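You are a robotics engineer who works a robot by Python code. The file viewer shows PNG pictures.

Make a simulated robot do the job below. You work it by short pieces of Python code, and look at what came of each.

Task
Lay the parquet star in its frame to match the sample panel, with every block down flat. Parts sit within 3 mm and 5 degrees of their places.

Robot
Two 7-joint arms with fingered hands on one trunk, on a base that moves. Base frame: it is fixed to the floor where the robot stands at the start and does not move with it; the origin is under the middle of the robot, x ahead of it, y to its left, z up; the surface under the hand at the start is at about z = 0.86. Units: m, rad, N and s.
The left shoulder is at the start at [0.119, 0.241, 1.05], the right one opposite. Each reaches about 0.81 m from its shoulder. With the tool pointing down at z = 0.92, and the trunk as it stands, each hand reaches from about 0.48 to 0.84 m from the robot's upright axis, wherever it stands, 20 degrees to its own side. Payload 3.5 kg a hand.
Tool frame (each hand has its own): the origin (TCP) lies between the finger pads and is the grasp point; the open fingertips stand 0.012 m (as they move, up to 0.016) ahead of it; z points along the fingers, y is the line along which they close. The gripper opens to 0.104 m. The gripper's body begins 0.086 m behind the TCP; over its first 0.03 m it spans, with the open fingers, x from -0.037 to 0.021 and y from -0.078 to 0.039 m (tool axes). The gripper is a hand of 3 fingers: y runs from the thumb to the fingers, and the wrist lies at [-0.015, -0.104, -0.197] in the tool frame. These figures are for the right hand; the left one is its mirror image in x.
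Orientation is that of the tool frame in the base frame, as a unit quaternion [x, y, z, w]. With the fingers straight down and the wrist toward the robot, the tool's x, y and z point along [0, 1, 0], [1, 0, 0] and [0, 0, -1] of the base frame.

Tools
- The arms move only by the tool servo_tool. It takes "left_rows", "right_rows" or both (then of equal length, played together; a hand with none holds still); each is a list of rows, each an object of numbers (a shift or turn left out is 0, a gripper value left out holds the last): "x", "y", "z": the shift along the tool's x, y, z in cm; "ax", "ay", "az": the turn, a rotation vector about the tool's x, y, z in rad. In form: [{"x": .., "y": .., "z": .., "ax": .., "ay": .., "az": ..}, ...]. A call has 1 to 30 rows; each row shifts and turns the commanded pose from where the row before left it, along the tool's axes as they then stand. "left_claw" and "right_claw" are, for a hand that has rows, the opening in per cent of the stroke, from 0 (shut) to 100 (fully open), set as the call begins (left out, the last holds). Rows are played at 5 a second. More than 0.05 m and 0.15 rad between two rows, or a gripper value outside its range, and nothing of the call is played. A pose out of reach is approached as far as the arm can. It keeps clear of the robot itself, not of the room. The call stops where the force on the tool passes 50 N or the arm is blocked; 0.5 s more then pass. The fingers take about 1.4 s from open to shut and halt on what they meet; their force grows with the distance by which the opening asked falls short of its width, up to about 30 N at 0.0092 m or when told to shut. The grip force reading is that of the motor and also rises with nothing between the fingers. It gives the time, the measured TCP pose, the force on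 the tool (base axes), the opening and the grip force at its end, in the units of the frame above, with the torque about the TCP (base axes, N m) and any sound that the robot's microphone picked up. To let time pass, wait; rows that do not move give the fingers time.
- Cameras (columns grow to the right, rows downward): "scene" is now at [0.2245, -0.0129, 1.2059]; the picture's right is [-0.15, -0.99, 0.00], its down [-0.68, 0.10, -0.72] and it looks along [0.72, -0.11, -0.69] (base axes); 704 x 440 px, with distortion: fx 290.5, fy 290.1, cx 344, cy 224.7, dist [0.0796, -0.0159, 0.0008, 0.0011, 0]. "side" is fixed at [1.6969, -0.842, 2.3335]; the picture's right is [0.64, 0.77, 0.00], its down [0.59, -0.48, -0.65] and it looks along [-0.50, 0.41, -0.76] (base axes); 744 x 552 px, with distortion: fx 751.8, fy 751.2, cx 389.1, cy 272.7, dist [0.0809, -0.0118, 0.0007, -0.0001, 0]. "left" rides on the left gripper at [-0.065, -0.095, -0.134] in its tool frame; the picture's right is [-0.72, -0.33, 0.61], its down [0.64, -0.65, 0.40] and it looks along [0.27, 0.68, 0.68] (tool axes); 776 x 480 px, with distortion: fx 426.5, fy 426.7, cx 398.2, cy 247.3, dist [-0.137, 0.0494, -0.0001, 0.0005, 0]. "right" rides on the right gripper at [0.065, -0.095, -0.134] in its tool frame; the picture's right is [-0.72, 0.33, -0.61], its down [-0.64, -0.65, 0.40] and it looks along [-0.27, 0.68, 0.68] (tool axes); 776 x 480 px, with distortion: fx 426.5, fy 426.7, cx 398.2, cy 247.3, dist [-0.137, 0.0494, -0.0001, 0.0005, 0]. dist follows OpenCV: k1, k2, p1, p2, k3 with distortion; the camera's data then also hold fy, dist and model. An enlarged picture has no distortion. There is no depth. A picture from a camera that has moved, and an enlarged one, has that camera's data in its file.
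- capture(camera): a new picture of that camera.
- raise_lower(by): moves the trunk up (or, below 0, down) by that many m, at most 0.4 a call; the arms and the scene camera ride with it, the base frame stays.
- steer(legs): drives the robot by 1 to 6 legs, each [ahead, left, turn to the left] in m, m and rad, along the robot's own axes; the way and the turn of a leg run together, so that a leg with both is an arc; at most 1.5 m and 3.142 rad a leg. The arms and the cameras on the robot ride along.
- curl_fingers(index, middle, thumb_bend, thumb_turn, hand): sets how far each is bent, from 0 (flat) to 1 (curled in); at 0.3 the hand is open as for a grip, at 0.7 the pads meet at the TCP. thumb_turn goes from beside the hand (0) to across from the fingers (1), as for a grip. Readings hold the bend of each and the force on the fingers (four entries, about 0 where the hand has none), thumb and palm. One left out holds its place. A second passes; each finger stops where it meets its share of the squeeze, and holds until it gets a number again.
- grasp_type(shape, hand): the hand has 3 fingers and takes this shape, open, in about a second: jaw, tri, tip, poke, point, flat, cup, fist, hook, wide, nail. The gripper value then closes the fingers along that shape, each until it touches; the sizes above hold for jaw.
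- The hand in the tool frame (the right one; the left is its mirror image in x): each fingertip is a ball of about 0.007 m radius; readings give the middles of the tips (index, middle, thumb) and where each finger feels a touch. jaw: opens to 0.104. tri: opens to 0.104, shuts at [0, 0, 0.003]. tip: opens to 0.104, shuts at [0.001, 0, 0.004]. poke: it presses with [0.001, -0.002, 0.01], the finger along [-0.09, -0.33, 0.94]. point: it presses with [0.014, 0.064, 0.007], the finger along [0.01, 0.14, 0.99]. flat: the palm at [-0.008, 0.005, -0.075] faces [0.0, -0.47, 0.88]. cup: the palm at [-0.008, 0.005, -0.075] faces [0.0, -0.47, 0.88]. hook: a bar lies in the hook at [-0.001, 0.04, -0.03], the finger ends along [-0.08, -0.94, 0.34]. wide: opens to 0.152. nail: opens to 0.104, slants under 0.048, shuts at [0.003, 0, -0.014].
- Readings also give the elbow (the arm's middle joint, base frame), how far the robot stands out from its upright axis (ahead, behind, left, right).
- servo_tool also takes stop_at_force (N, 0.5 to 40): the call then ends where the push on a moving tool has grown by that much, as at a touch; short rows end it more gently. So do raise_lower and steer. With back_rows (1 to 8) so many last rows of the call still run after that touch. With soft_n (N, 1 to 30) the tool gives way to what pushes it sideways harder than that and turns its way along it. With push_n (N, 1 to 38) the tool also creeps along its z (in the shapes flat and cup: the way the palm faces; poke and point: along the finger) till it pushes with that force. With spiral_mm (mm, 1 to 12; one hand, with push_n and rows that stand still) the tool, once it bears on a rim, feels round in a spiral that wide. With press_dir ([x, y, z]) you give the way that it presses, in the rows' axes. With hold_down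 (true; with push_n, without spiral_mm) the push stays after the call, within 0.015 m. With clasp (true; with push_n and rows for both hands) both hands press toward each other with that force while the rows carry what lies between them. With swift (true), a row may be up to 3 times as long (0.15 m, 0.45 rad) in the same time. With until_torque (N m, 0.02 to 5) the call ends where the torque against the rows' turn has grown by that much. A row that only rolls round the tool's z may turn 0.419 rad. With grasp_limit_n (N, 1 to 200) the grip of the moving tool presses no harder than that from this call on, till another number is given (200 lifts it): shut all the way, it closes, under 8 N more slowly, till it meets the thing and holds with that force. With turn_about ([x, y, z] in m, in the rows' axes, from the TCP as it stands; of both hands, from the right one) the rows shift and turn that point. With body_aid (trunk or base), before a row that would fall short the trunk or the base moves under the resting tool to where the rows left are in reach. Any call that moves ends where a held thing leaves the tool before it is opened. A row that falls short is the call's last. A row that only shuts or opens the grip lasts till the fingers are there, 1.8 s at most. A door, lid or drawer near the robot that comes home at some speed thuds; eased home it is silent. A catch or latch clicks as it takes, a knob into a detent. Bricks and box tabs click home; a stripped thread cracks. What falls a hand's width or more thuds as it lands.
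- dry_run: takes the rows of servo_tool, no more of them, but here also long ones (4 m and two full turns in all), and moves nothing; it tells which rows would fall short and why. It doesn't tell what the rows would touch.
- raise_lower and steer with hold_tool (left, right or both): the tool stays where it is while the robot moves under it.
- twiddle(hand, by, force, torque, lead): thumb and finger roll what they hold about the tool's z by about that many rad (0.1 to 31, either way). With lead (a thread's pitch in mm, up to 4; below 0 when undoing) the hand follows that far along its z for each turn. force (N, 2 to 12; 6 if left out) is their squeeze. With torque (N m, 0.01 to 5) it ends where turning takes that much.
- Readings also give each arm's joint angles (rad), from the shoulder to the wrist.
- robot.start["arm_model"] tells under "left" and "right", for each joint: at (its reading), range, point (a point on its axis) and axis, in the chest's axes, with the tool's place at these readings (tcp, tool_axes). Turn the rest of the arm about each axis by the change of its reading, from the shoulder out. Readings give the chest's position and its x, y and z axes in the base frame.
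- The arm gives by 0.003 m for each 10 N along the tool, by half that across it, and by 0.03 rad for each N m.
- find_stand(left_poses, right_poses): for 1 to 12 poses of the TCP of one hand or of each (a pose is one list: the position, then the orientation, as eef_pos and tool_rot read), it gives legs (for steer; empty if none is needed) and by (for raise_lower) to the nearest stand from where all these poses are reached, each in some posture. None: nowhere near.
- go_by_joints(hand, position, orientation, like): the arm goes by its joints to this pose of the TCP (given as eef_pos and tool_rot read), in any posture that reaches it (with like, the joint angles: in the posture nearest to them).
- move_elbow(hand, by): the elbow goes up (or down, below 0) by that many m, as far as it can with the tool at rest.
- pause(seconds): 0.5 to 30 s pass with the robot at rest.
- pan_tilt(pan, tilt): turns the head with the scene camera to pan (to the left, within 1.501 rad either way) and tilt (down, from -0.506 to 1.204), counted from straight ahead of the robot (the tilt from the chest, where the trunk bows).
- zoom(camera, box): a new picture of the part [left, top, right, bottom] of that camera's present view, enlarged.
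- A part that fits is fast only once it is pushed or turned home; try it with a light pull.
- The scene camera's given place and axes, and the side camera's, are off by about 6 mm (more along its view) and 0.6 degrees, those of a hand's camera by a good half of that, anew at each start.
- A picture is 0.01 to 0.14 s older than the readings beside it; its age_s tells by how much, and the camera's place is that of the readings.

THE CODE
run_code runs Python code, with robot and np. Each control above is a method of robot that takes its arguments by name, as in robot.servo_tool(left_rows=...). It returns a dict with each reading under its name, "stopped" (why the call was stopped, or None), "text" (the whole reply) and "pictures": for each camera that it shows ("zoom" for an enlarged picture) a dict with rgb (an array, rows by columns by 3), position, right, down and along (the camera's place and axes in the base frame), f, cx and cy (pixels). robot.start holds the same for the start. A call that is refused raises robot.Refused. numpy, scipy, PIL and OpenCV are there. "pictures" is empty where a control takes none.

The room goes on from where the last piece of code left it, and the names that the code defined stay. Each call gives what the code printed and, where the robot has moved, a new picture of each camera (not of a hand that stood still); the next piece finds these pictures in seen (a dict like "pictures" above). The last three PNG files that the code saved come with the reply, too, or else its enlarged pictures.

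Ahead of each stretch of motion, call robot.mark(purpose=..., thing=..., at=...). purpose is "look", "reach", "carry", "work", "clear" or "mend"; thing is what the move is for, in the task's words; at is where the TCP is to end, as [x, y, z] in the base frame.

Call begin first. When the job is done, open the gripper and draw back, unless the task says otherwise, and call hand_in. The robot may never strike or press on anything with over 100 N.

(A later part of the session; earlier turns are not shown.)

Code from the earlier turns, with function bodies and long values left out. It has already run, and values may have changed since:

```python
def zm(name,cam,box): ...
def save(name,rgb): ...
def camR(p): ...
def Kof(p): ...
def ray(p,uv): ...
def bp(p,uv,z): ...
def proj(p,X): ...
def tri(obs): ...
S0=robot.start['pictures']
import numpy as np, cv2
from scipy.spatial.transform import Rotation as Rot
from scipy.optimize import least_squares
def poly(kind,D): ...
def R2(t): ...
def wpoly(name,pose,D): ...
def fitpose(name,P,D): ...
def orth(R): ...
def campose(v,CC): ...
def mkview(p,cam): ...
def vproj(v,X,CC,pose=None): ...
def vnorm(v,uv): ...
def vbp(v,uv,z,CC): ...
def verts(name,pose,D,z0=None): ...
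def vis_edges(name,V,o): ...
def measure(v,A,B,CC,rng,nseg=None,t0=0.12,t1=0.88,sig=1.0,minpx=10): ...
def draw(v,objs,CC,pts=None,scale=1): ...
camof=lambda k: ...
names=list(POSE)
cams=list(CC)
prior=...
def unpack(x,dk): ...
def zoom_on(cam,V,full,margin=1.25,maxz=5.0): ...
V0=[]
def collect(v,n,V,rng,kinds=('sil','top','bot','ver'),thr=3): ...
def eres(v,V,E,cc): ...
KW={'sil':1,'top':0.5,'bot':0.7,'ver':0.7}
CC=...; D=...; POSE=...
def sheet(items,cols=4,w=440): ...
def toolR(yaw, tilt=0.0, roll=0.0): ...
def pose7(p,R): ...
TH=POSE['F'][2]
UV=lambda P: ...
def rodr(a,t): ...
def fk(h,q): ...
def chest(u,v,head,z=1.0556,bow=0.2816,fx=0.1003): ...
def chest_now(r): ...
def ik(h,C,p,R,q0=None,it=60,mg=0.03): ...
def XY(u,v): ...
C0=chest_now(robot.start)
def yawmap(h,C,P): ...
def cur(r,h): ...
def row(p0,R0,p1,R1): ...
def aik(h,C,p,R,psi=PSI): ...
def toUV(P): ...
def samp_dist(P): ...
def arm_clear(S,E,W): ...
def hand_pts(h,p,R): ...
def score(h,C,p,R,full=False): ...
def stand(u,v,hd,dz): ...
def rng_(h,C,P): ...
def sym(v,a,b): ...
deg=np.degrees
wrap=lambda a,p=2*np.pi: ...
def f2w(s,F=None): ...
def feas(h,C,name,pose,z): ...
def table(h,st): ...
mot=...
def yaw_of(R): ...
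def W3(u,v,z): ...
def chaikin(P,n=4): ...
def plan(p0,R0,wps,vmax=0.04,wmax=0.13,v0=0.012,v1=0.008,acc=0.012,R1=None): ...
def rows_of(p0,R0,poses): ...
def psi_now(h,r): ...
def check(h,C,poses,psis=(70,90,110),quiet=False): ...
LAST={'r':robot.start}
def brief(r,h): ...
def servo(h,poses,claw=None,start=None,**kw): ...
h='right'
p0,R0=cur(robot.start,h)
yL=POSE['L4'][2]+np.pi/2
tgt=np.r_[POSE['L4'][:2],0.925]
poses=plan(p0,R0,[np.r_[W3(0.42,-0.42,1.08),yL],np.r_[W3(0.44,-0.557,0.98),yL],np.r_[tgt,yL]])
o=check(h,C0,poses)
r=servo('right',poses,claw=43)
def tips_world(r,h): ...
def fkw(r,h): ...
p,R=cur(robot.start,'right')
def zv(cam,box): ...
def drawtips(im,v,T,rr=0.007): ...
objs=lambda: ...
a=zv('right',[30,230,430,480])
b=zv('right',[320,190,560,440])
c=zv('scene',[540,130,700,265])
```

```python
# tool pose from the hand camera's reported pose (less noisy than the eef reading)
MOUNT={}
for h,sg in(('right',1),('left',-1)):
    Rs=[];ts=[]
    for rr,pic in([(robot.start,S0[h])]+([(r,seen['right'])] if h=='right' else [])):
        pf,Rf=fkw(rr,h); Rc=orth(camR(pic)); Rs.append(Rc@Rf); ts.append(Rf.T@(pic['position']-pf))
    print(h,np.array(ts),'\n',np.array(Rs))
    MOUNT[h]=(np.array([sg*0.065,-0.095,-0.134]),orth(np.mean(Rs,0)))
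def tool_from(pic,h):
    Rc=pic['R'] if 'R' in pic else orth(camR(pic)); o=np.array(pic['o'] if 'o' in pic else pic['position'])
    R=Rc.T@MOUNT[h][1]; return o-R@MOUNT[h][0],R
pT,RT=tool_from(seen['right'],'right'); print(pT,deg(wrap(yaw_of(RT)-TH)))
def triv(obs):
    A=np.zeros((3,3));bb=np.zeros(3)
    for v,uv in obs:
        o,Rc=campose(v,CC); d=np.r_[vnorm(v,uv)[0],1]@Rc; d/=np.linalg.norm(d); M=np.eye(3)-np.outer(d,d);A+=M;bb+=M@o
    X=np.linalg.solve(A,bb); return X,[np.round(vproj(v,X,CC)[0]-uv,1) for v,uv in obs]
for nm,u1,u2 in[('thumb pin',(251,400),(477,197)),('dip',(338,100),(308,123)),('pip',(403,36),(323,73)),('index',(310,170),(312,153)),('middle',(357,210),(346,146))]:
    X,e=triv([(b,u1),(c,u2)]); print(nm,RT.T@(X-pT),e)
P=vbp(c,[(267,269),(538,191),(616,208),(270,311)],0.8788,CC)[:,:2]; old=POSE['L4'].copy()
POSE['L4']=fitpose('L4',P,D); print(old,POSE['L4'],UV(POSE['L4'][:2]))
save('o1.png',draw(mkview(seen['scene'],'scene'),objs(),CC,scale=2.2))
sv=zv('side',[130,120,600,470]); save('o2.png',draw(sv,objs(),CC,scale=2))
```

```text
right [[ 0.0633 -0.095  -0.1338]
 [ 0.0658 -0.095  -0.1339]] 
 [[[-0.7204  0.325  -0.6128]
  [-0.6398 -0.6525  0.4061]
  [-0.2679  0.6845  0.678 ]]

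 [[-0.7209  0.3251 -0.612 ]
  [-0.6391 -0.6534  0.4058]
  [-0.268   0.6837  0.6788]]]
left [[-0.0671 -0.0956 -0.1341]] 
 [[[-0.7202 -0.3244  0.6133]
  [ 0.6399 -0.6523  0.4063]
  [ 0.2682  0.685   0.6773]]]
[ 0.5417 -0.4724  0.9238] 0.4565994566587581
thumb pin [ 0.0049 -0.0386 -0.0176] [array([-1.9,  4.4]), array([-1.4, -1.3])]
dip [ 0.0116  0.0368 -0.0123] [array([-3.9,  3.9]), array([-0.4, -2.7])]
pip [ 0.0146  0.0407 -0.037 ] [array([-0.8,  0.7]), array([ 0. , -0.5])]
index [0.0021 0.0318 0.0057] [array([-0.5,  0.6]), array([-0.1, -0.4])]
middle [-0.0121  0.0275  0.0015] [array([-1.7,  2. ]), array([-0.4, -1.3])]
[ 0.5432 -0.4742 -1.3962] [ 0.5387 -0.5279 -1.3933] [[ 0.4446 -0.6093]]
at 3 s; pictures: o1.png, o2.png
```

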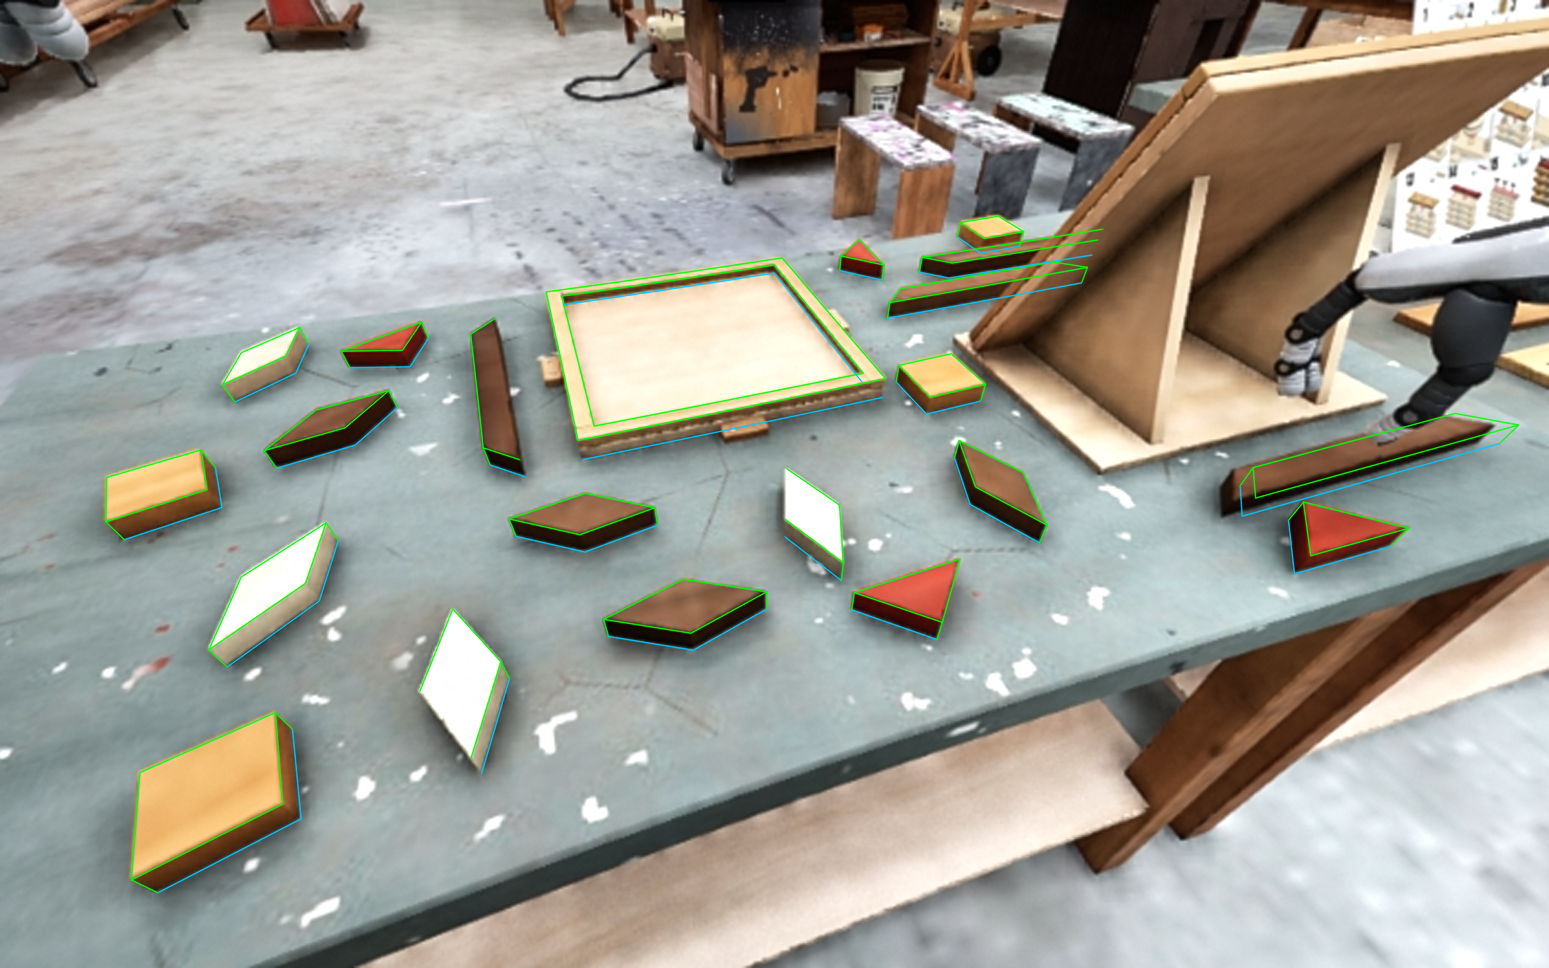

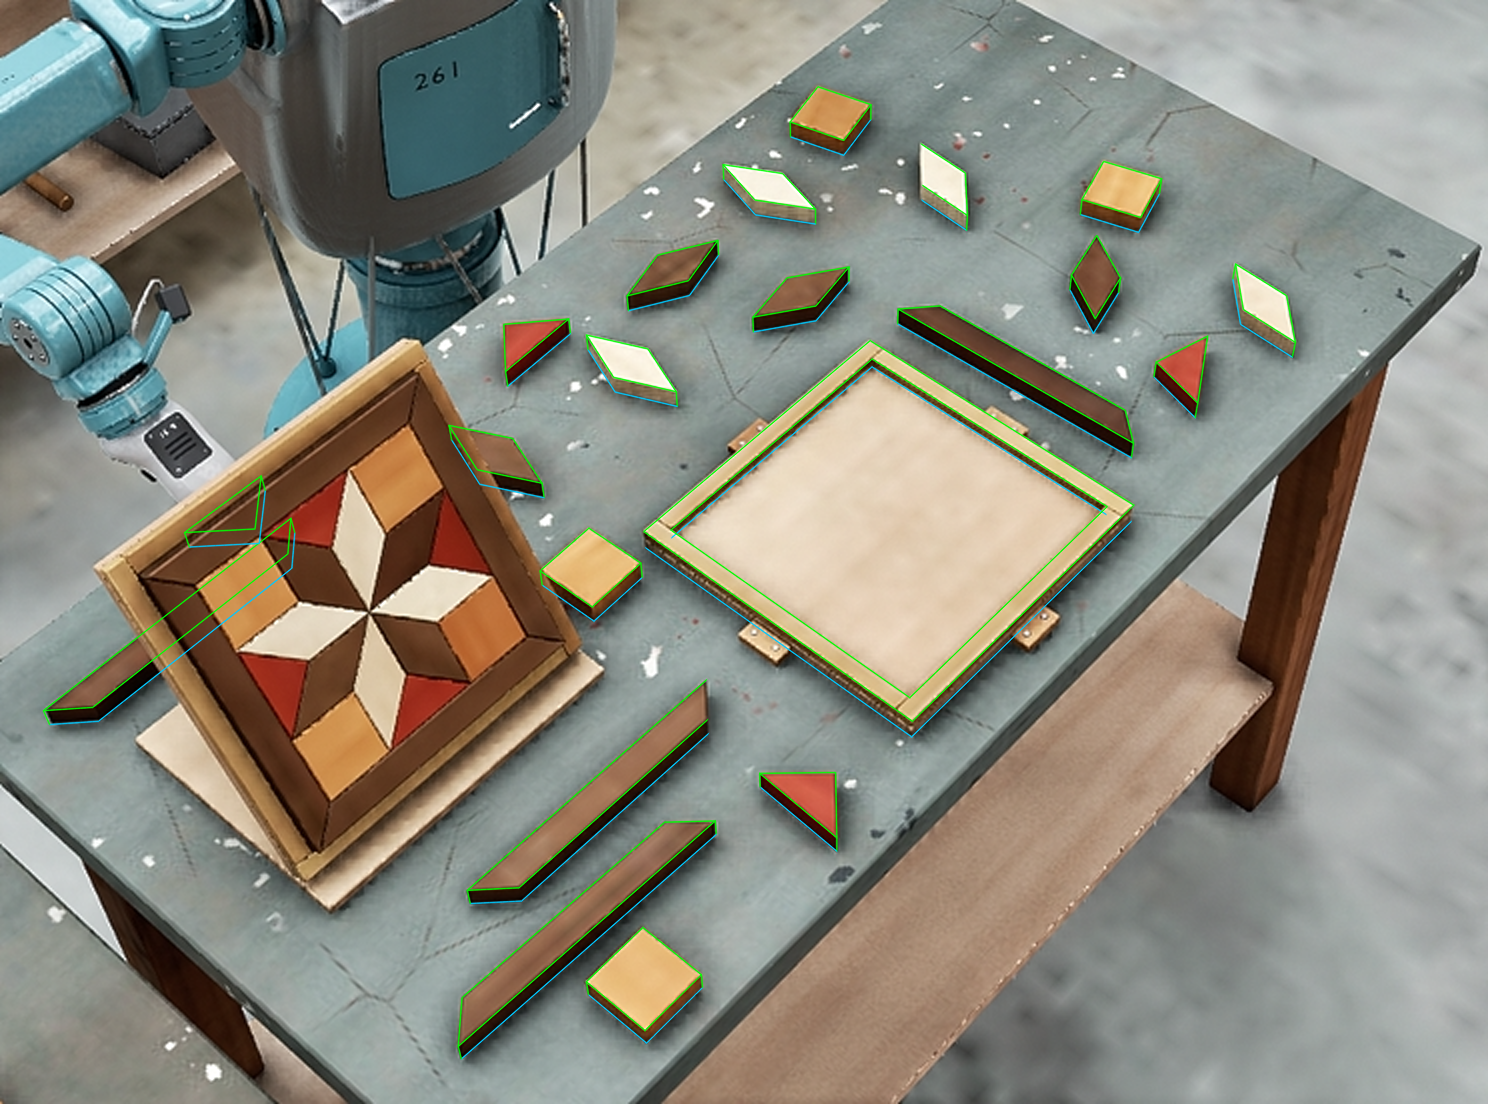

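```python
lib2=r'''
def hand_caps(r,h,pT,RT,arm=True):
    s=1 if h=='right' else -1; T=np.array(r[h+'_fingertips']); C=[]
    for t in T[:2]:
        a=t+[0,0.007,-0.016]; b=np.array([t[0]*1.2,t[1]*0.55+0.024,-0.038]); c=np.array([t[0]*1.2,0.025,-0.078])
        C+=[(t,.0075,a,.009),(a,.009,b,.010),(b,.010,c,.012)]
    t=T[2]; a=t+[0,-0.012,-0.015]; b=np.array([0,t[1]*0.6-0.036,-0.040]); c=np.array([0,-0.042,-0.072])
    C+=[(t,.0075,a,.0095),(a,.0095,b,.011),(b,.012,c,.0185),(c,.0185,np.array([0,-0.035,-0.09]),.018)]
    C+=[(np.array([-s*.003,0.018,-0.088]),.021,np.array([-s*.008,-0.05,-0.125]),.028)]
    out=[(pT+RT@a,ra,pT+RT@b,rb) for a,ra,b,rb in C]
    ext=[(pT+RT@[-s*.008,-0.06,-0.135],.045,pT+RT@[-s*.015,-0.104,-0.197],.06),(pT+RT@[s*.065,-0.095,-0.134],.025,pT+RT@[s*.03,-0.09,-0.16],.025)]
    W=pT+RT@[-s*.015,-0.104,-0.197]; E=np.array(r[h+'_elbow']); Cc=chest_now(r); S=Cc[0]+Cc[1]@[0.02,-s*0.2405,0]
    return out,ext+[(W,.055,E,.06),(E,.06,S,.06)]
def setmask(v,r,tools,grow=0.0008):
    H,W=v['rgb'].shape[:2]; m=np.zeros((H,W),np.uint8); o,Rc=campose(v,CC)
    for h,(pT,RT) in tools.items():
        a,e=hand_caps(r,h,pT,RT)
        for A,ra,B,rb in (a if v['cam']==h else a+e):
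            for t in np.linspace(0,1,14):
                X=A+t*(B-A); rr=ra+t*(rb-ra)+grow; d=X-o; L=np.linalg.norm(d)
                if d@Rc[2]<0.3*L or L<rr*1.05: continue
                n=d/L; e1=np.cross(n,Rc[0]); e1/=np.linalg.norm(e1); e2=np.cross(n,e1); an=np.linspace(0,2*np.pi,20)
                ring=X+rr/np.sqrt(1-(rr/L)**2)*(np.cos(an)[:,None]*e1+np.sin(an)[:,None]*e2)
                if ((ring-o)@Rc[2]).min()<0.005: continue
                uv=vproj(v,ring,CC,(o,Rc))
                if np.abs(uv).max()<3e4: cv2.fillConvexPoly(m,np.round(uv).astype(np.int32),1)
    v['mask']=m>0
def planes(V):
    n=len(V)//2; c=V.mean(0); N=[];Dd=[]
    for a,b,cc in [(0,1,2),(n,n+1,n+2)]+[(i,(i+1)%n,n+i) for i in range(n)]:
        nn=np.cross(V[b]-V[a],V[cc]-V[a]); nn/=np.linalg.norm(nn)
        if nn@(c-V[a])>0: nn=-nn
        N.append(nn);Dd.append(nn@V[a])
    return np.array(N),np.array(Dd)
def hidden(o,X,PL,grow=-0.0002):
    X=np.atleast_2d(X); hid=np.zeros(len(X),bool)
    for N,Dd in PL:
        a=N@o-Dd-grow; b=(X-o)@N.T
        with np.errstate(divide='ignore',invalid='ignore'): t=-a/b
        lo=np.where(b<0,t,-1e9).max(1); hi=np.where(b>0,t,1e9).min(1)
        hid|=(lo<hi)&(lo<0.999)&(hi>0)
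    return hid
def fixed_occluders():
    V=verts('F',POSE['F'],D); out=[]
    for i in range(4):
        j=(i+1)%4; top=V[[i,j,8+j,8+i]]; out.append(planes(np.vstack([top,top-[0,0,D['hF']]])))
    return out
def sample_planes():
    P=[(0.697,0.879),(0.560,1.116),(0.5355,1.102),(0.6725,0.865)]
    return planes(np.array([W3(u,vv,z) for vv in(-0.421,-0.696) for u,z in P]))
Z0={}      # bottom height of laid blocks above the table
HELD={}    # name -> vertices
def V_of(n): return HELD[n] if n in HELD else verts(n,POSE[n],D,D['zt']+Z0.get(n,0))
def occl(n): return [planes(V_of(m)) for m in names if m not in(n,'F')]+(fixed_occluders() if n!='F' else [])+[sample_planes()]
def coll2(v,n,V,rng,kinds=('sil','top','bot','ver'),thr=2.5,seg=0.009,PL=None):
    o=campose(v,CC)[0]; PL=occl(n) if PL is None else PL; out=[]; c=V.mean(0)
    for i,j,k in vis_edges(n,V,o):
        if k not in kinds: continue
        L=np.linalg.norm(V[j]-V[i]); ns=int(np.clip(round(L/seg),1,14)); mg=min(0.2,0.004/L)
        for uv,g,t,of in measure(v,V[i],V[j],CC,rng,nseg=ns,t0=mg,t1=1-mg):
            X=V[i]+(t+np.array([-.5,0,.5])/ns)[:,None]*(V[j]-V[i])
            if k in('bot','ver'): X=np.vstack([X,X-[0,0,-0.001],X+(X-c)*[1,1,0]/np.linalg.norm((X-c)[:,:2],axis=1)[:,None]*0.002+[0,0,0.0003]])
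            if g>thr and not hidden(o,X,PL).any(): out.append((i,j,k,t,uv,g))
    return out
def pxmm(v,V):
    o,Rc=campose(v,CC); return v['f']/((V.mean(0)-o)@Rc[2])/1000
class Shot:
    def __init__(s,r,hands):
        s.r=r; s.full={}; s.tools={}
        for c in ['scene','side']+list(hands): s.full[c]=mkview(robot.capture(camera=c)['pictures'][c],c)
        for h in('left','right'): s.tools[h]=tool_from(s.full[h],h) if h in hands else cur(r,h)
        for v in s.full.values(): setmask(v,r,s.tools)
    def box(s,cam,box):
        v=zv(cam,box); setmask(v,s.r,s.tools); return v
    def on(s,cam,V,margin=1.2,maxz=5.5):
        f=s.full[cam]; H,W=f['rgb'].shape[:2]; uv=vproj(f,V,CC); lo=np.clip(uv.min(0),0,[W,H]); hi=np.clip(uv.max(0),0,[W,H])
        c=(lo+hi)/2; sz=(hi-lo)*margin+10; k=min(1,max(sz[0]/W,sz[1]/H,1/maxz))
        if k>0.85: return f
        w,h=W*k,H*k; l=np.clip(c[0]-w/2,0,W-w); t=np.clip(c[1]-h/2,0,H-h)
        return s.box(cam,[l,t,l+w,t+h])
def show(v,ns=None,E=None,scale=1):
    im=draw(v,[(n,V_of(n)) for n in (names if ns is None else ns)],CC,None if E is None else [e[4] for e in E],scale)
    if v.get('mask') is not None:
        cs,_=cv2.findContours(cv2.resize(v['mask'].astype(np.uint8),None,fx=scale,fy=scale),cv2.RETR_LIST,cv2.CHAIN_APPROX_SIMPLE); cv2.drawContours(im,cs,-1,(80,80,255),1)
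    return im
def fit_flat(n,views,mm=(4,1.5,0.7),wts=None,freez=False,kinds=('sil','top','bot','ver'),commit=True):
    """x,y,theta (and height) of a block that lies flat"""
    z0=D['zt']+Z0.get(n,0); x=np.r_[POSE[n],0.]; x0=x.copy(); wts=wts or [1]*len(views); PL=occl(n)
    mk=lambda x: verts(n,x[:3],D,z0+(x[3] if freez else 0))
    for m in mm:
        V=mk(x); sc=[pxmm(v,V) for v in views]; EE=[coll2(v,n,V,max(2.5,round(m*k)),kinds,PL=PL) for v,k in zip(views,sc)]
        ww=[np.array([KW[e[2]] for e in E])*w/k/0.15 for E,w,k in zip(EE,wts,sc)]
        f=lambda x: np.concatenate([eres(v,mk(x),E,CC)*w for v,E,w in zip(views,EE,ww)]+[(x-x0)/[.01,.01,.2,.005]])
        s=least_squares(f,x,loss='cauchy' if m<3 else 'soft_l1',x_scale=[1e-3,1e-3,1e-2,1e-3]); x=s.x
    if commit: POSE[n]=x[:3].copy()
    rs=[np.median(np.abs(eres(v,mk(x),E,CC)))/k if E else np.nan for v,E,k in zip(views,EE,sc)]
    print(n,'moved mm',((x-x0)[:2]@R2(TH)*1000).round(2),'deg %.2f'%deg(x[2]-x0[2]),('dz %.2f'%(x[3]*1000) if freez else ''),'pts',[len(E) for E in EE],'med mm',np.round(rs,2))
    return x,EE
'''
open('lib2.py','w').write(lib2); exec(lib2)
sh=Shot(r,['right'])
vs=[sh.on(c,V_of('L4')) for c in('scene','side','right')]
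x,EE=fit_flat('L4',vs[:2])
x,E3=fit_flat('L4',vs[2:],commit=False)
vT=sh.on('right',V_of('T3')); x,ET=fit_flat('T3',[vT],commit=False)
save('o1.png',show(vs[0],['L4'],EE[0])); save('o2.png',show(sh.full['right'],None,None,1.5)); save('o3.png',show(vs[2],['L4'],E3[0]))
print(UV(POSE['L4'][:2]),deg(POSE['L4'][2]-TH))
```

```text
L4 moved mm [-0.13  1.23] deg 0.53  pts [48, 22] med mm [0.07 0.17]
L4 moved mm [1.07 2.11] deg 0.10  pts [19] med mm [0.04]
T3 moved mm [0.65 2.08] deg 0.02  pts [11] med mm [0.01]
[[ 0.4445 -0.608 ]] -88.76643687378105
at 3 s; pictures: o1.png, o2.png, o3.png
```

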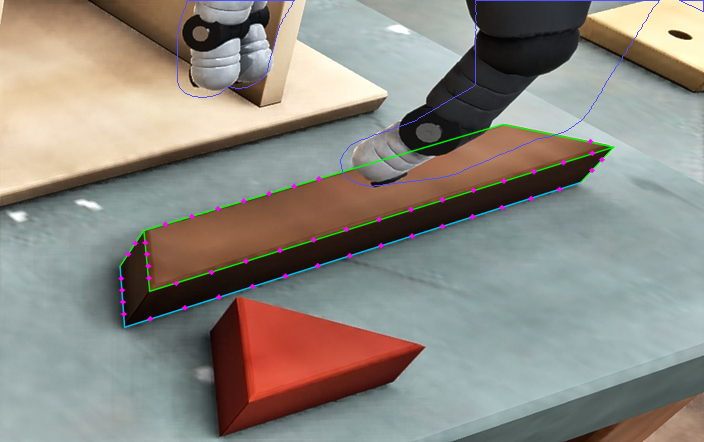

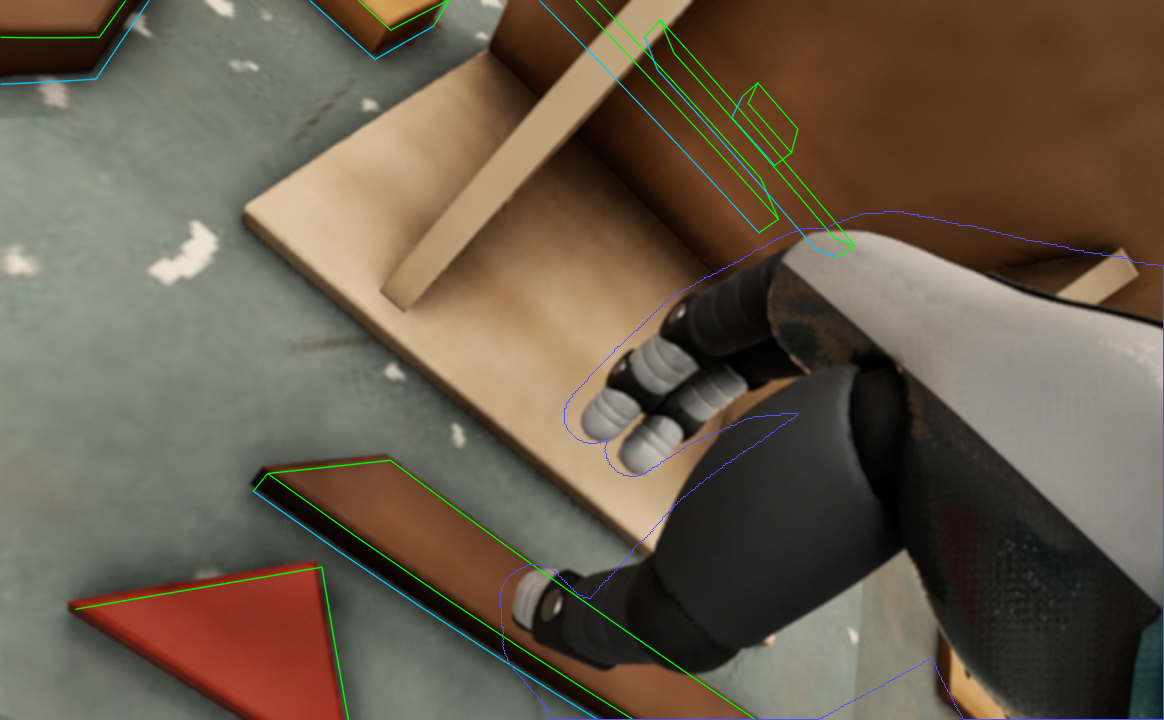

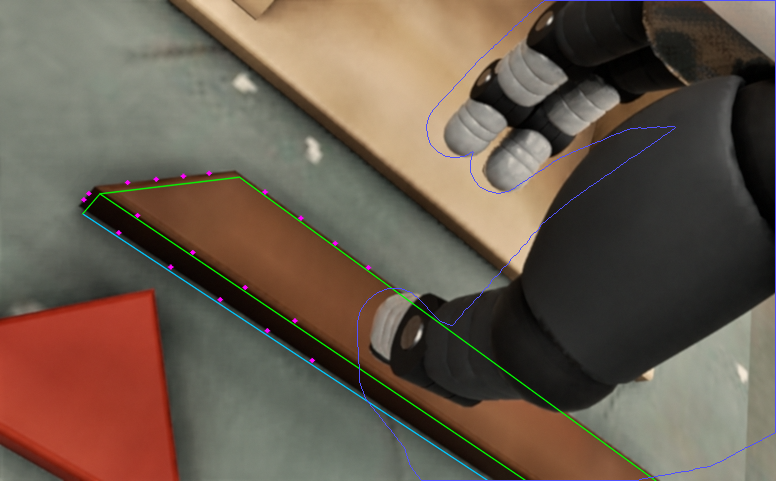

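```python
for nm,u1,u2 in[('K2',(455,412),(552,135)),('bulb',(525,335),(560,68)),('K1',(375,408),(484,196))]:
    X,e=triv([(sh.full['right'],u1),(c,u2)]); print(nm,RT.T@(X-pT),e)
# observation store for the global adjustment
OBS=[]; GP={n:POSE[n].copy() for n in names}; GP['L4b']=POSE['L4'].copy(); GP['L4']=old.copy(); GZ={}
def light(v): return {k:v[k] for k in('cam','o','R','f','fy','cx','cy','dist')}
def add_obs(v,key,E,w=1.0):
    if len(E)>=3: OBS.append((light(v),key,E,np.array([KW[e[2]] for e in E])*w))
keep=POSE['L4'].copy(); POSE['L4']=old.copy()
for v,n in V0:
    E=coll2(v,n,V_of(n),4,seg=0.018); add_obs(v,n,E,1.0 if v['cam']!='side' else 0.8)
POSE['L4']=keep
add_obs(vs[0],'L4b',EE[0],.7); add_obs(vs[1],'L4b',EE[1],.6); add_obs(vs[2],'L4b',E3[0]); add_obs(vT,'T3',ET[0])
for n in('B4','Q3'):
    v=sh.on('right',V_of(n)); x,E=fit_flat(n,[v],commit=False); add_obs(v,n,E[0])
v=sh.on('scene',V_of('T3')); x,E=fit_flat('T3',[v],commit=False); add_obs(v,'T3',E[0])
TIPOBS=[(light(b),pT+RT@np.array(r['right_fingertips'][0]),(310,168)),(light(b),pT+RT@np.array(r['right_fingertips'][1]),(357,210)),
        (light(c),pT+RT@np.array(r['right_fingertips'][0]),(312,152)),(light(c),pT+RT@np.array(r['right_fingertips'][2]),(436,219))]
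from scipy.sparse import lil_matrix
def global_ba(dk=('aQ','aD','aT','lL','wL','zt','Fo','hF','h','Fi','hB'),extra=None,nfev=15):
    global CC,D
    keys=sorted({o[1] for o in OBS}); nd=len(dk); ki={k:24+nd+3*i for i,k in enumerate(keys)}
    def un(x):
        d=dict(D); d.update(zip(dk,x[24:24+nd])); return {c:x[6*i:6*i+6] for i,c in enumerate(cams)},d
    def vv(k,x,d):
        n='F' if k=='F' else k[:2]; return verts(n,x[ki[k]:ki[k]+3],d,d['zt']+(d['hB'] if GZ.get(k) else 0))
    def f(x):
        cc,d=un(x); VV={k:vv(k,x,d) for k in keys}
        out=[eres(v,VV[k],E,cc)*w for v,k,E,w in OBS]
        out+=[cc[c]/prior[c] for c in cams]
        out+=[(vproj(v,X,cc)[0]-u)/(pxmm(v,X[None])*0.8) for v,X,u in TIPOBS]
        if extra: out.append(extra(cc,d))
        return np.concatenate(out)
    x0=np.concatenate([CC[c] for c in cams]+[[D[k] for k in dk]]+[GP[k] for k in keys]); m=len(f(x0))
    Sp=lil_matrix((m,len(x0)),dtype=int); i=0
    for v,k,E,w in OBS:
        ci=6*cams.index(v['cam']); Sp[i:i+len(E),ci:ci+6]=1; Sp[i:i+len(E),24:24+nd]=1; Sp[i:i+len(E),ki[k]:ki[k]+3]=1; i+=len(E)
    Sp[i:,:24+nd]=1
    from scipy.optimize._numdiff import approx_derivative,group_columns
    Sp=Sp.tocsc(); gr=group_columns(Sp)
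    jac=lambda x: approx_derivative(f,x,method='2-point',abs_step=1e-7,sparsity=(Sp,gr)).toarray()
    s=least_squares(f,x0,jac=jac,loss='soft_l1',x_scale=0.01,max_nfev=nfev)
    CC,D=un(s.x.copy())
    for k in keys: GP[k]=s.x[ki[k]:ki[k]+3].copy()
    sd=np.sqrt(np.diag(np.linalg.pinv(s.jac.T@s.jac)))
    for i,c_ in enumerate(cams): print(c_,(CC[c_]*1000).round(1),'+-',(sd[6*i:6*i+6]*1000).round(1))
    print({k:round(float(x)*1000,2) for k,x in D.items()},'rms',np.sqrt(np.mean(s.fun**2)).round(2),m)
    return s
s=global_ba()
CUR={n:n for n in names}; CUR['L4']='L4b'
for n in names: POSE[n]=GP[CUR[n]].copy()
print([ (vproj(v,X,CC)[0]-u).round(1) for v,X,u in TIPOBS],POSE['L4'],POSE['F'],POSE['T3'])
```

```text
K2 [-0.0027 -0.0428 -0.0504] [array([-1.4,  2.8]), array([-1.4, -1.6])]
bulb [ 0.0075 -0.0341 -0.079 ] [array([-3.6,  3.3]), array([-0.2, -2.8])]
K1 [ 0.0024 -0.0393 -0.0181] [array([-1.1,  2.6]), array([-1.6, -1.5])]
B4 moved mm [0.65 1.89] deg -0.02  pts [10] med mm [0.11]
Q3 moved mm [0.25 1.63] deg -0.28  pts [19] med mm [0.1]
T3 moved mm [-0.05 -0.09] deg -0.00  pts [40] med mm [0.08]
scene [ 3.7  3.4  7.8  6.1 -2.7 10.4] +- [1.3 0.7 1.2 0.4 0.9 0.9]
side [ 0.8  0.1  2.7 -4.3 -3.7  1.2] +- [1.7 1.8 1.8 0.7 1.  1. ]
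left [-0.4 -0.5 -7.5 -2.3  5.6  4.5] +- [1.4 1.  1.  1.2 1.  1. ]
right [-0.1  0.9  0.9  6.7  0.5  3.3] +- [0.8 0.9 1.3 0.8 1.  1. ]
{'aQ': 55.26, 'aD': 55.11, 'aT': 54.9, 'lL': 216.3, 'wL': 25.4, 'h': 18.19, 'zt': 861.16, 'Fo': 274.06, 'Fi': 244.01, 'hF': 20.32, 'hB': 10.73} rms 0.54 1695
[array([-12. ,  -9.7]), array([-8.1, -9.6]), array([-0.2,  1.8]), array([ 2.3, -0.5])] [ 0.5382 -0.5252 -1.3844] [ 0.8073 -0.0462  0.1651] [ 0.4704 -0.4412 -1.4091]
at 3 s; pictures: 099_zoom.png, 100_zoom.png, 101_zoom.png
```

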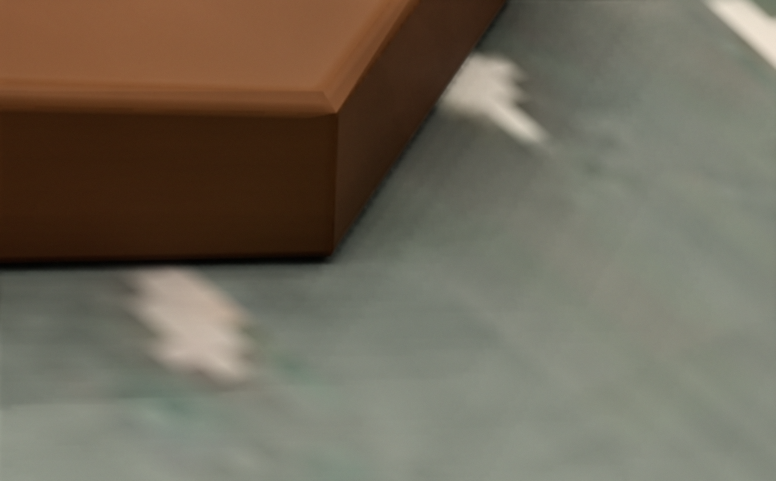

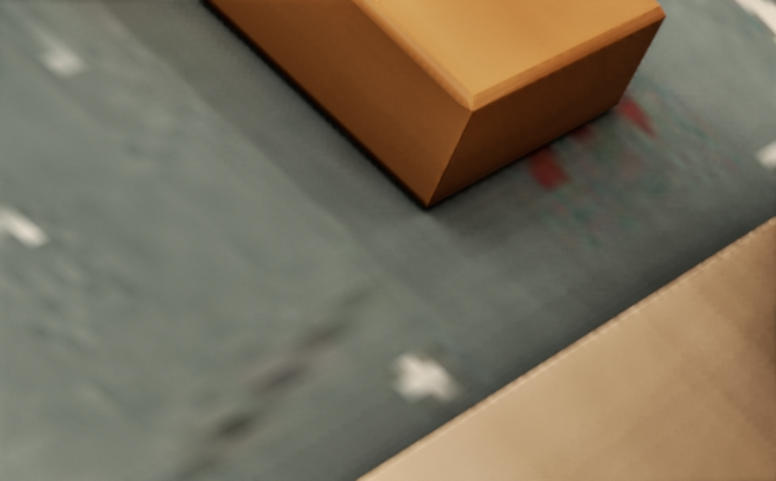

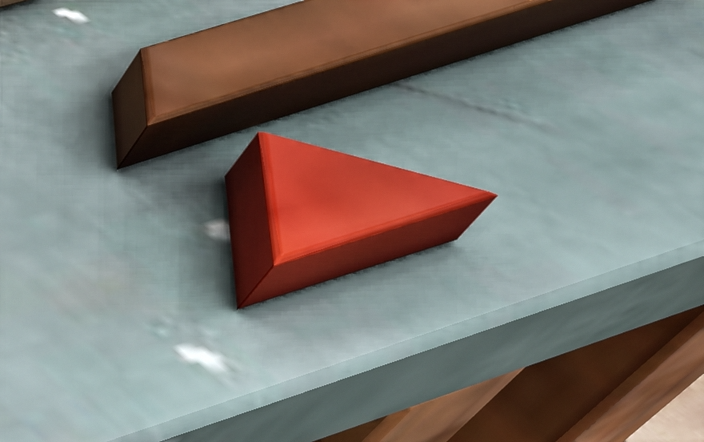

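```python
shl=Shot(r,['left','right'])
vl=zv('left',[300,170,440,280]); vr_=zv('right',[350,220,490,330]); vsd=zv('side',[355,30,479,122])
TL=shl.tools['left'][0]+np.array(r['left_fingertips'])@shl.tools['left'][1].T
TR=shl.tools['right'][0]+np.array(r['right_fingertips'])@shl.tools['right'][1].T
for i,(v,T) in enumerate(((vl,TL),(vr_,TR),(vsd,TL))):
    save('o%d.png'%(i+1),drawtips(np.ascontiguousarray(v['rgb']).copy(),v,T)); print(vproj(v,T,CC).round(1))
```

```text
[[ 438.5  284.7]
 [ 338.1  375.4]
 [ 843.2 1297. ]]
[[273.5 235.9]
 [392.7 334.7]
 [104.7 777. ]]
[[334.8 445. ]
 [368.8 431.5]
 [169.3 308.6]]
at 3 s; pictures: o1.png, o2.png, o3.png
```

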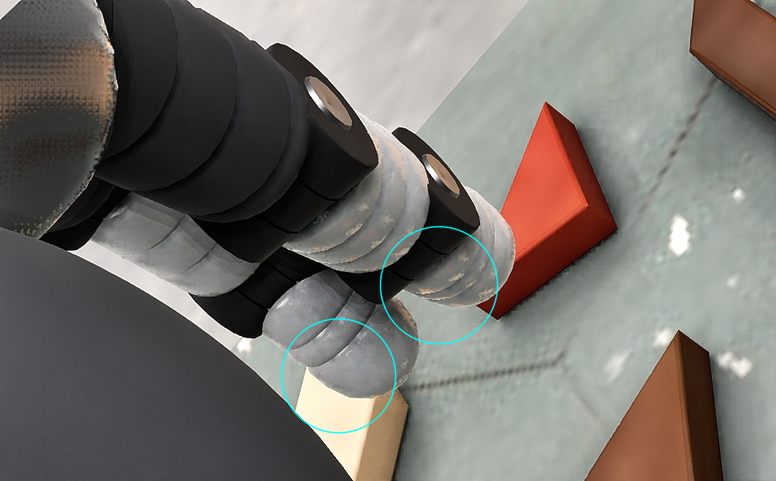

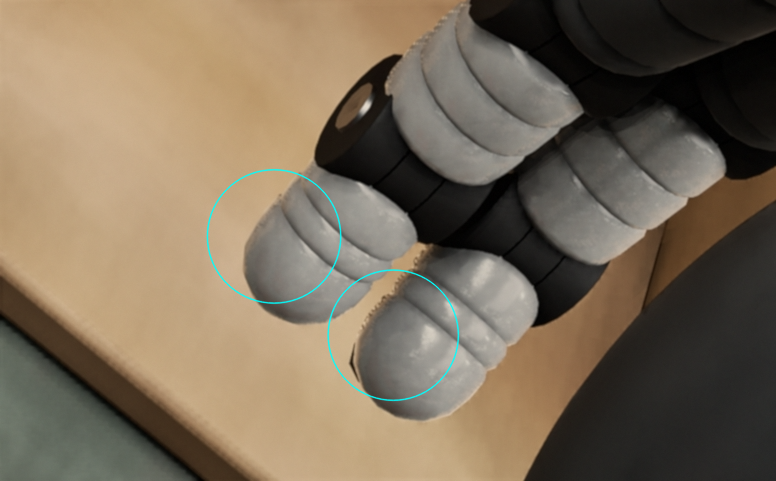

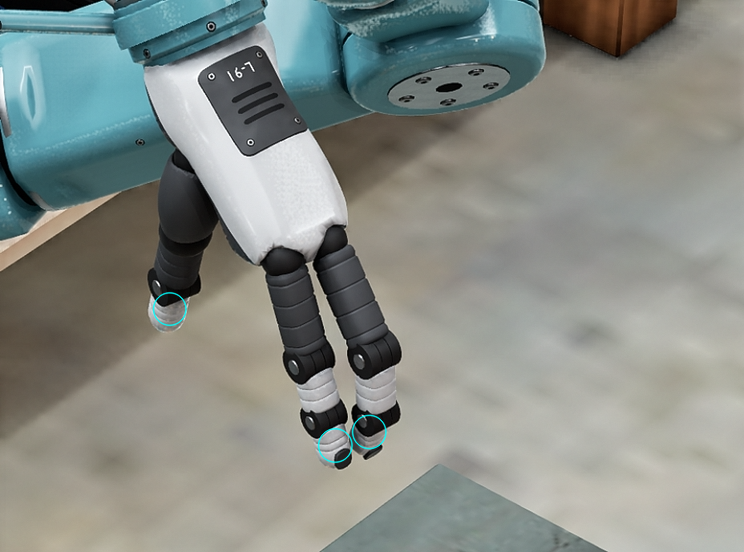

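```python
TIPS=[(light(vl),TL[0],(460,252),0.4),(light(vl),TL[1],(363,342),0.4),(light(vr_),TR[0],(308,260),0.4),(light(vr_),TR[1],(420,356),0.4),
      (light(vsd),TL[0],(335,453),1.),(light(vsd),TL[1],(367,443),1.),(light(vsd),TL[2],(166,317),1.),
      (light(c),TR[0],(312,152),.8),(light(c),TR[2],(436,219),.8)]
TIPOBS=[]
def tipextra(cc,d): return np.concatenate([np.tile((vproj(v,X,cc)[0]-u)/(pxmm(v,X[None])*sg)/3,9) for v,X,u,sg in TIPS])
s=global_ba(extra=tipextra,nfev=25)
for n in names: POSE[n]=GP[CUR[n]].copy()
print([((vproj(v,X,CC)[0]-u)/pxmm(v,X[None])).round(1) for v,X,u,sg in TIPS],POSE['L4'],POSE['F'],POSE['T3'])
for cam in cams:
    e=np.concatenate([eres(v,verts('F' if k=='F' else k[:2],GP[k],D),E,CC) for v,k,E,w in OBS if v['cam']==cam]); print(cam,len(e),np.median(np.abs(e)).round(2))
```

```text
scene [-0.6  4.6  4.1  5.8 -1.7 10.8] +- [0.4 0.3 0.4 0.4 0.6 0.5]
side [-0.1 -4.8  7.8 -4.1 -2.7  1.7] +- [1.6 1.5 1.4 0.8 0.8 0.7]
left [-3.3  3.6 -9.2 -1.6  5.9  5.2] +- [0.4 0.4 0.5 1.  0.9 0.7]
right [-3.2 -2.1 -4.   3.8  0.7  2.2] +- [0.4 0.3 0.6 0.6 0.8 0.6]
{'aQ': 55.27, 'aD': 55.05, 'aT': 54.91, 'lL': 215.88, 'wL': 25.39, 'h': 18.2, 'zt': 863.05, 'Fo': 273.66, 'Fi': 243.64, 'hF': 20.34, 'hB': 10.73} rms 0.51 1849
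[array([ 0.3, -0. ]), array([-0.1,  0.1]), array([-0.6, -0.4]), array([-0.2, -0.4]), array([-1.1,  0.9]), array([-0.3, -0.6]), array([0.1, 0.5]), array([ 0.5, -0. ]), array([ 1.1, -1.4])] [ 0.5347 -0.5205 -1.3855] [ 0.8037 -0.0421  0.1641] [ 0.467  -0.4366 -1.4101]
scene 593 0.32
side 567 0.27
left 240 0.31
right 263 0.34
at 3 s; pictures: none, as the robot has not moved
```

```python
lib2=lib2.replace("a=t+[0,-0.012,-0.015]; b=np.array([0,t[1]*0.6-0.036,-0.040]); c=np.array([0,-0.042,-0.072])","a=t+[0,-0.012,-0.015]; b=np.array([0,t[1]*0.6-0.026,-0.048]); c=np.array([0,t[1]*0.25-0.024,-0.078])")
open('lib2.py','w').write(lib2)
_z,_h=Z0,HELD; exec(lib2); Z0,HELD=_z,_h
print(list(r['pictures']))
def now(h):
    return tool_from(robot.capture(camera=h)['pictures'][h],h)
def go(h,poses,start,claw=None,**kw):
    rows=rows_of(*start,poses)
    for i in range(0,len(rows),30):
        a={h+'_rows':rows[i:i+30]}
        if claw is not None and i==0: a[h+'_claw']=float(claw)
        rr=robot.servo_tool(**a,**kw); LAST['r']=rr
        if rr['stopped']: break
    p,R=now(h); tl=Rot.from_matrix(toolR(yaw_of(R)).T@R).as_rotvec()
    print('t',rr['time'],'stop',rr['stopped'],'| uvz',toUV(p)[0],'yaw %.2f'%deg(wrap(yaw_of(R)-TH)),'tilt',deg(tl[:2]).round(2),'F',rr[h+'_contact_force'],'gap',rr[h+'_finger_gap'],'grip',rr[h+'_grasp_force'],'elb',toUV(rr[h+'_elbow'])[0].round(3),'psi',psi_now(h,rr),'chest z',rr['chest position'][2])
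    e=p-poses[-1][0]; print('   err uvz mm',(np.r_[e[:2]@R2(TH),e[2]]*1000).round(2),'deg',deg(Rot.from_matrix(R@poses[-1][1].T).as_rotvec()).round(2),'tips',rr[h+'_fingertips'],'ff',rr[h+'_finger forces'])
    return rr
h='right'; st=now(h); yL=POSE['L4'][2]+np.pi/2
g=np.r_[POSE['L4'][:2],D['zt']+0.018]; g=g+toolR(yL)@[0.001,0,0]
poses=plan(*st,[np.r_[g[:2],0.918,yL],np.r_[g,yL]],vmax=0.025,v1=0.005,acc=0.007)
check(h,chest_now(r),poses,psis=(100,110))
robot.mark(purpose='reach',thing='border strip',at=[float(a) for a in g])
r=go(h,poses,st)
sh=Shot(r,['right']); T=sh.tools[h][0]+np.array(r[h+'_fingertips'])@sh.tools[h][1].T
vs=[sh.on('scene',V_of('L4')),sh.on('right',V_of('L4')),sh.on('scene',T,margin=2)]
x,EE=fit_flat('L4',vs[:1],commit=False); x,E2=fit_flat('L4',vs[1:2],commit=False)
save('o1.png',drawtips(show(vs[2],['L4']),vs[2],T)); save('o2.png',drawtips(show(vs[1],['L4'],E2[0]),vs[1],T))
```

```text
[]
6 rows; hand-sample 0.021; reach 0.429..0.447 margin [0.82 0.71] arm clear [0.08  0.049]
t 4.5 stop None | uvz [ 0.4416 -0.6018  0.8825] yaw 0.98 tilt [ 0.18 -0.23] F [0.4, 0.1, 0.2] gap 0.0449 grip 0.1 elb [ 0.064 -0.558  1.054] psi 94 chest z 1.0609
   err uvz mm [-0.25 -1.49  1.4 ] deg [-0.26  0.14 -0.17] tips [[0.0066, 0.0298, 0.0041], [-0.0108, 0.03, 0.0039], [0.0, -0.0299, 0.0027]] ff [0.0, 0.1, 0.0, 0.0, 0.0, 0.1]
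L4 moved mm [-0.08 -0.23] deg -0.05  pts [42] med mm [0.06]
L4 moved mm [ 0.03 -0.96] deg 0.14  pts [33] med mm [0.07]
at 5 s; pictures: scene, right, side, o1.png, o2.png
```

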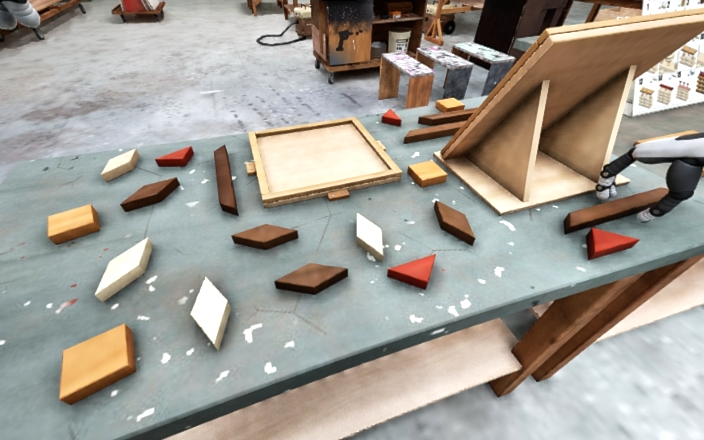

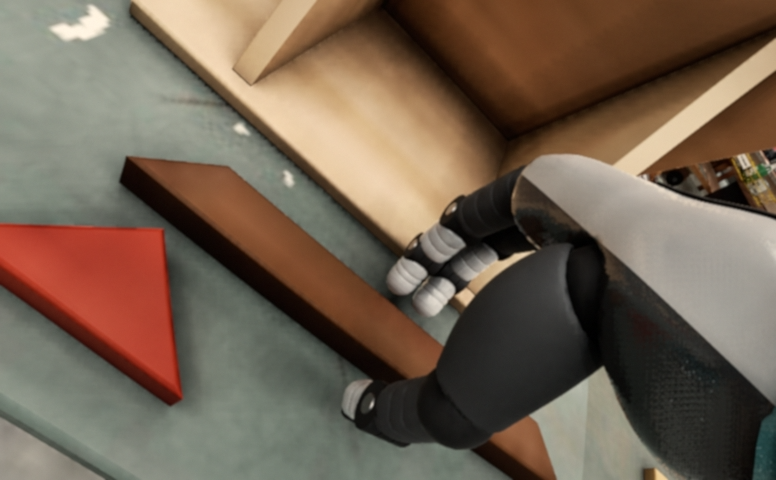

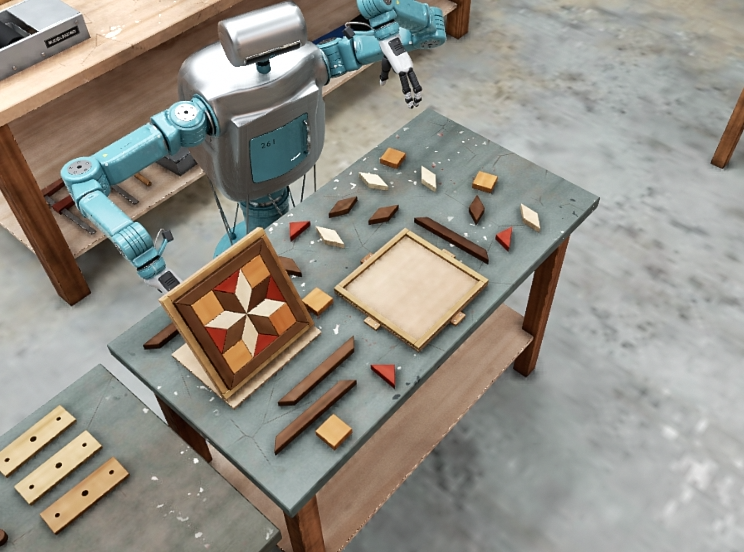

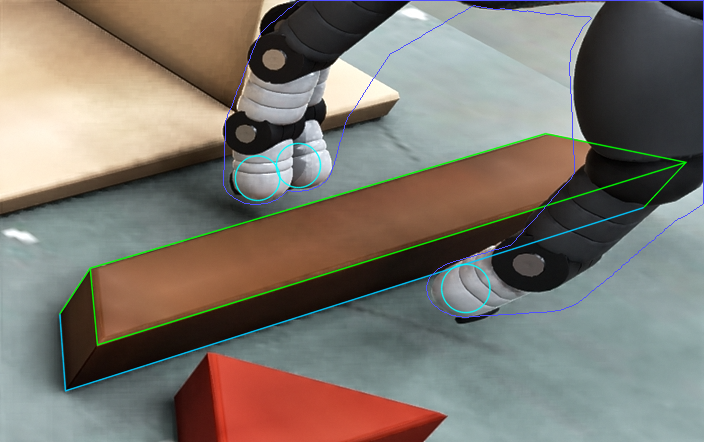

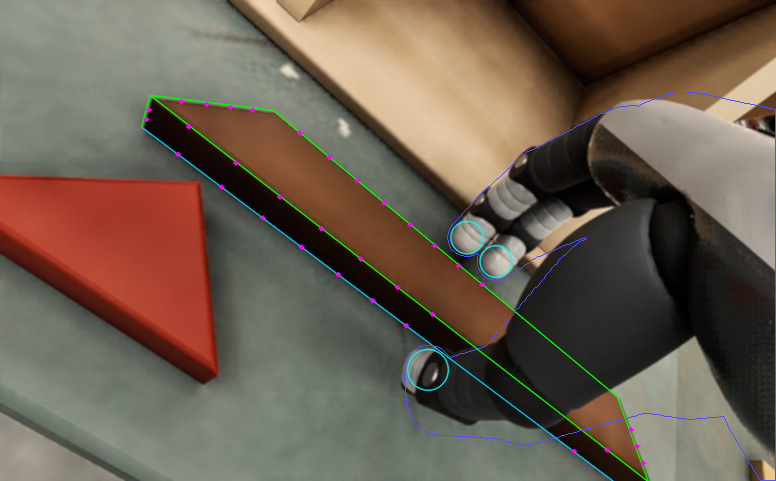

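```python
st=now(h); HIST=[]
poses=[(st[0]+[0,0,-0.0015],st[1])]*2
r=go(h,poses,st,claw=0,grasp_limit_n=9)
print(r['text'][r['text'].find('right_eef'):])
sh=Shot(r,['right']); T=sh.tools[h][0]+np.array(r[h+'_fingertips'])@sh.tools[h][1].T
vs=[sh.on('scene',V_of('L4')),sh.on('right',V_of('L4')),sh.on('scene',T,margin=2)]
x,EE=fit_flat('L4',vs[:1],commit=False,freez=True); x,E2=fit_flat('L4',vs[1:2],commit=False)
save('o1.png',drawtips(show(vs[2],['L4']),vs[2],T)); save('o2.png',drawtips(show(vs[1],['L4'],E2[0]),vs[1],T))
```

```text
t 5.4 stop None | uvz [ 0.4429 -0.6015  0.8796] yaw 1.05 tilt [ 0.16 -0.32] F [0.8, 0.2, 0.1] gap 0.0308 grip 0.1 elb [ 0.065 -0.559  1.056] psi 94 chest z 1.0608
   err uvz mm [ 1.32  0.32 -1.36] deg [-0.09 -0.04  0.07] tips [[0.0068, 0.0218, 0.0041], [-0.0109, 0.0205, 0.0036], [0.0004, -0.0229, 0.0032]] ff [0.1, 0.2, 0.1, 0.0, 0.0, 0.0]
right_eef_pos: [0.5374, -0.5206, 0.8801]
right_tool_rot: [0.64, 0.768, -0.002, 0.0]
right_contact_force: [0.8, 0.2, 0.1]
right_torque: [0.01, -0.02, -0.03]
right_finger_gap: 0.0308
right_grasp_force: 0.1
right_shape: jaw
right_bend: [0.59, 0.6, 0.57, 1.0]
right_finger forces: [0.1, 0.2, 0.1, 0.0, 0.0, 0.0]
right_fingertips: [[0.0068, 0.0218, 0.0041], [-0.0109, 0.0205, 0.0036], [0.0004, -0.0229, 0.0032]]
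right_joint angles: [1.543, 1.531, -1.182, 1.59, 1.646, -1.016, -0.147]
right_elbow: [0.1564, -0.5406, 1.0557]
right joints allow a turn about the tool's z of: [3.142, -1.396]
trunk travel left (down, up): [-0.155, 0.599]
robot x, y, heading: [-0.0004, 0.0006, -0.002]
stands out: [0.596, 0.24, 0.489, 0.612]
chest position: [0.0978, -0.0005, 1.0608]
chest axes: [[0.9622, 0.0, -0.2724], [0.0, 1.0, 0.0], [0.2724, 0.0, 0.9622]]
head pan, tilt: [-0.15, 0.763]
L4 moved mm [-2.11 -1.25] deg -0.42 dz -0.74 pts [32] med mm [0.05]
L4 moved mm [-2.85 -0.6 ] deg -0.20  pts [30] med mm [0.09]
at 6 s; pictures: scene, right, side, o1.png, o2.png
```

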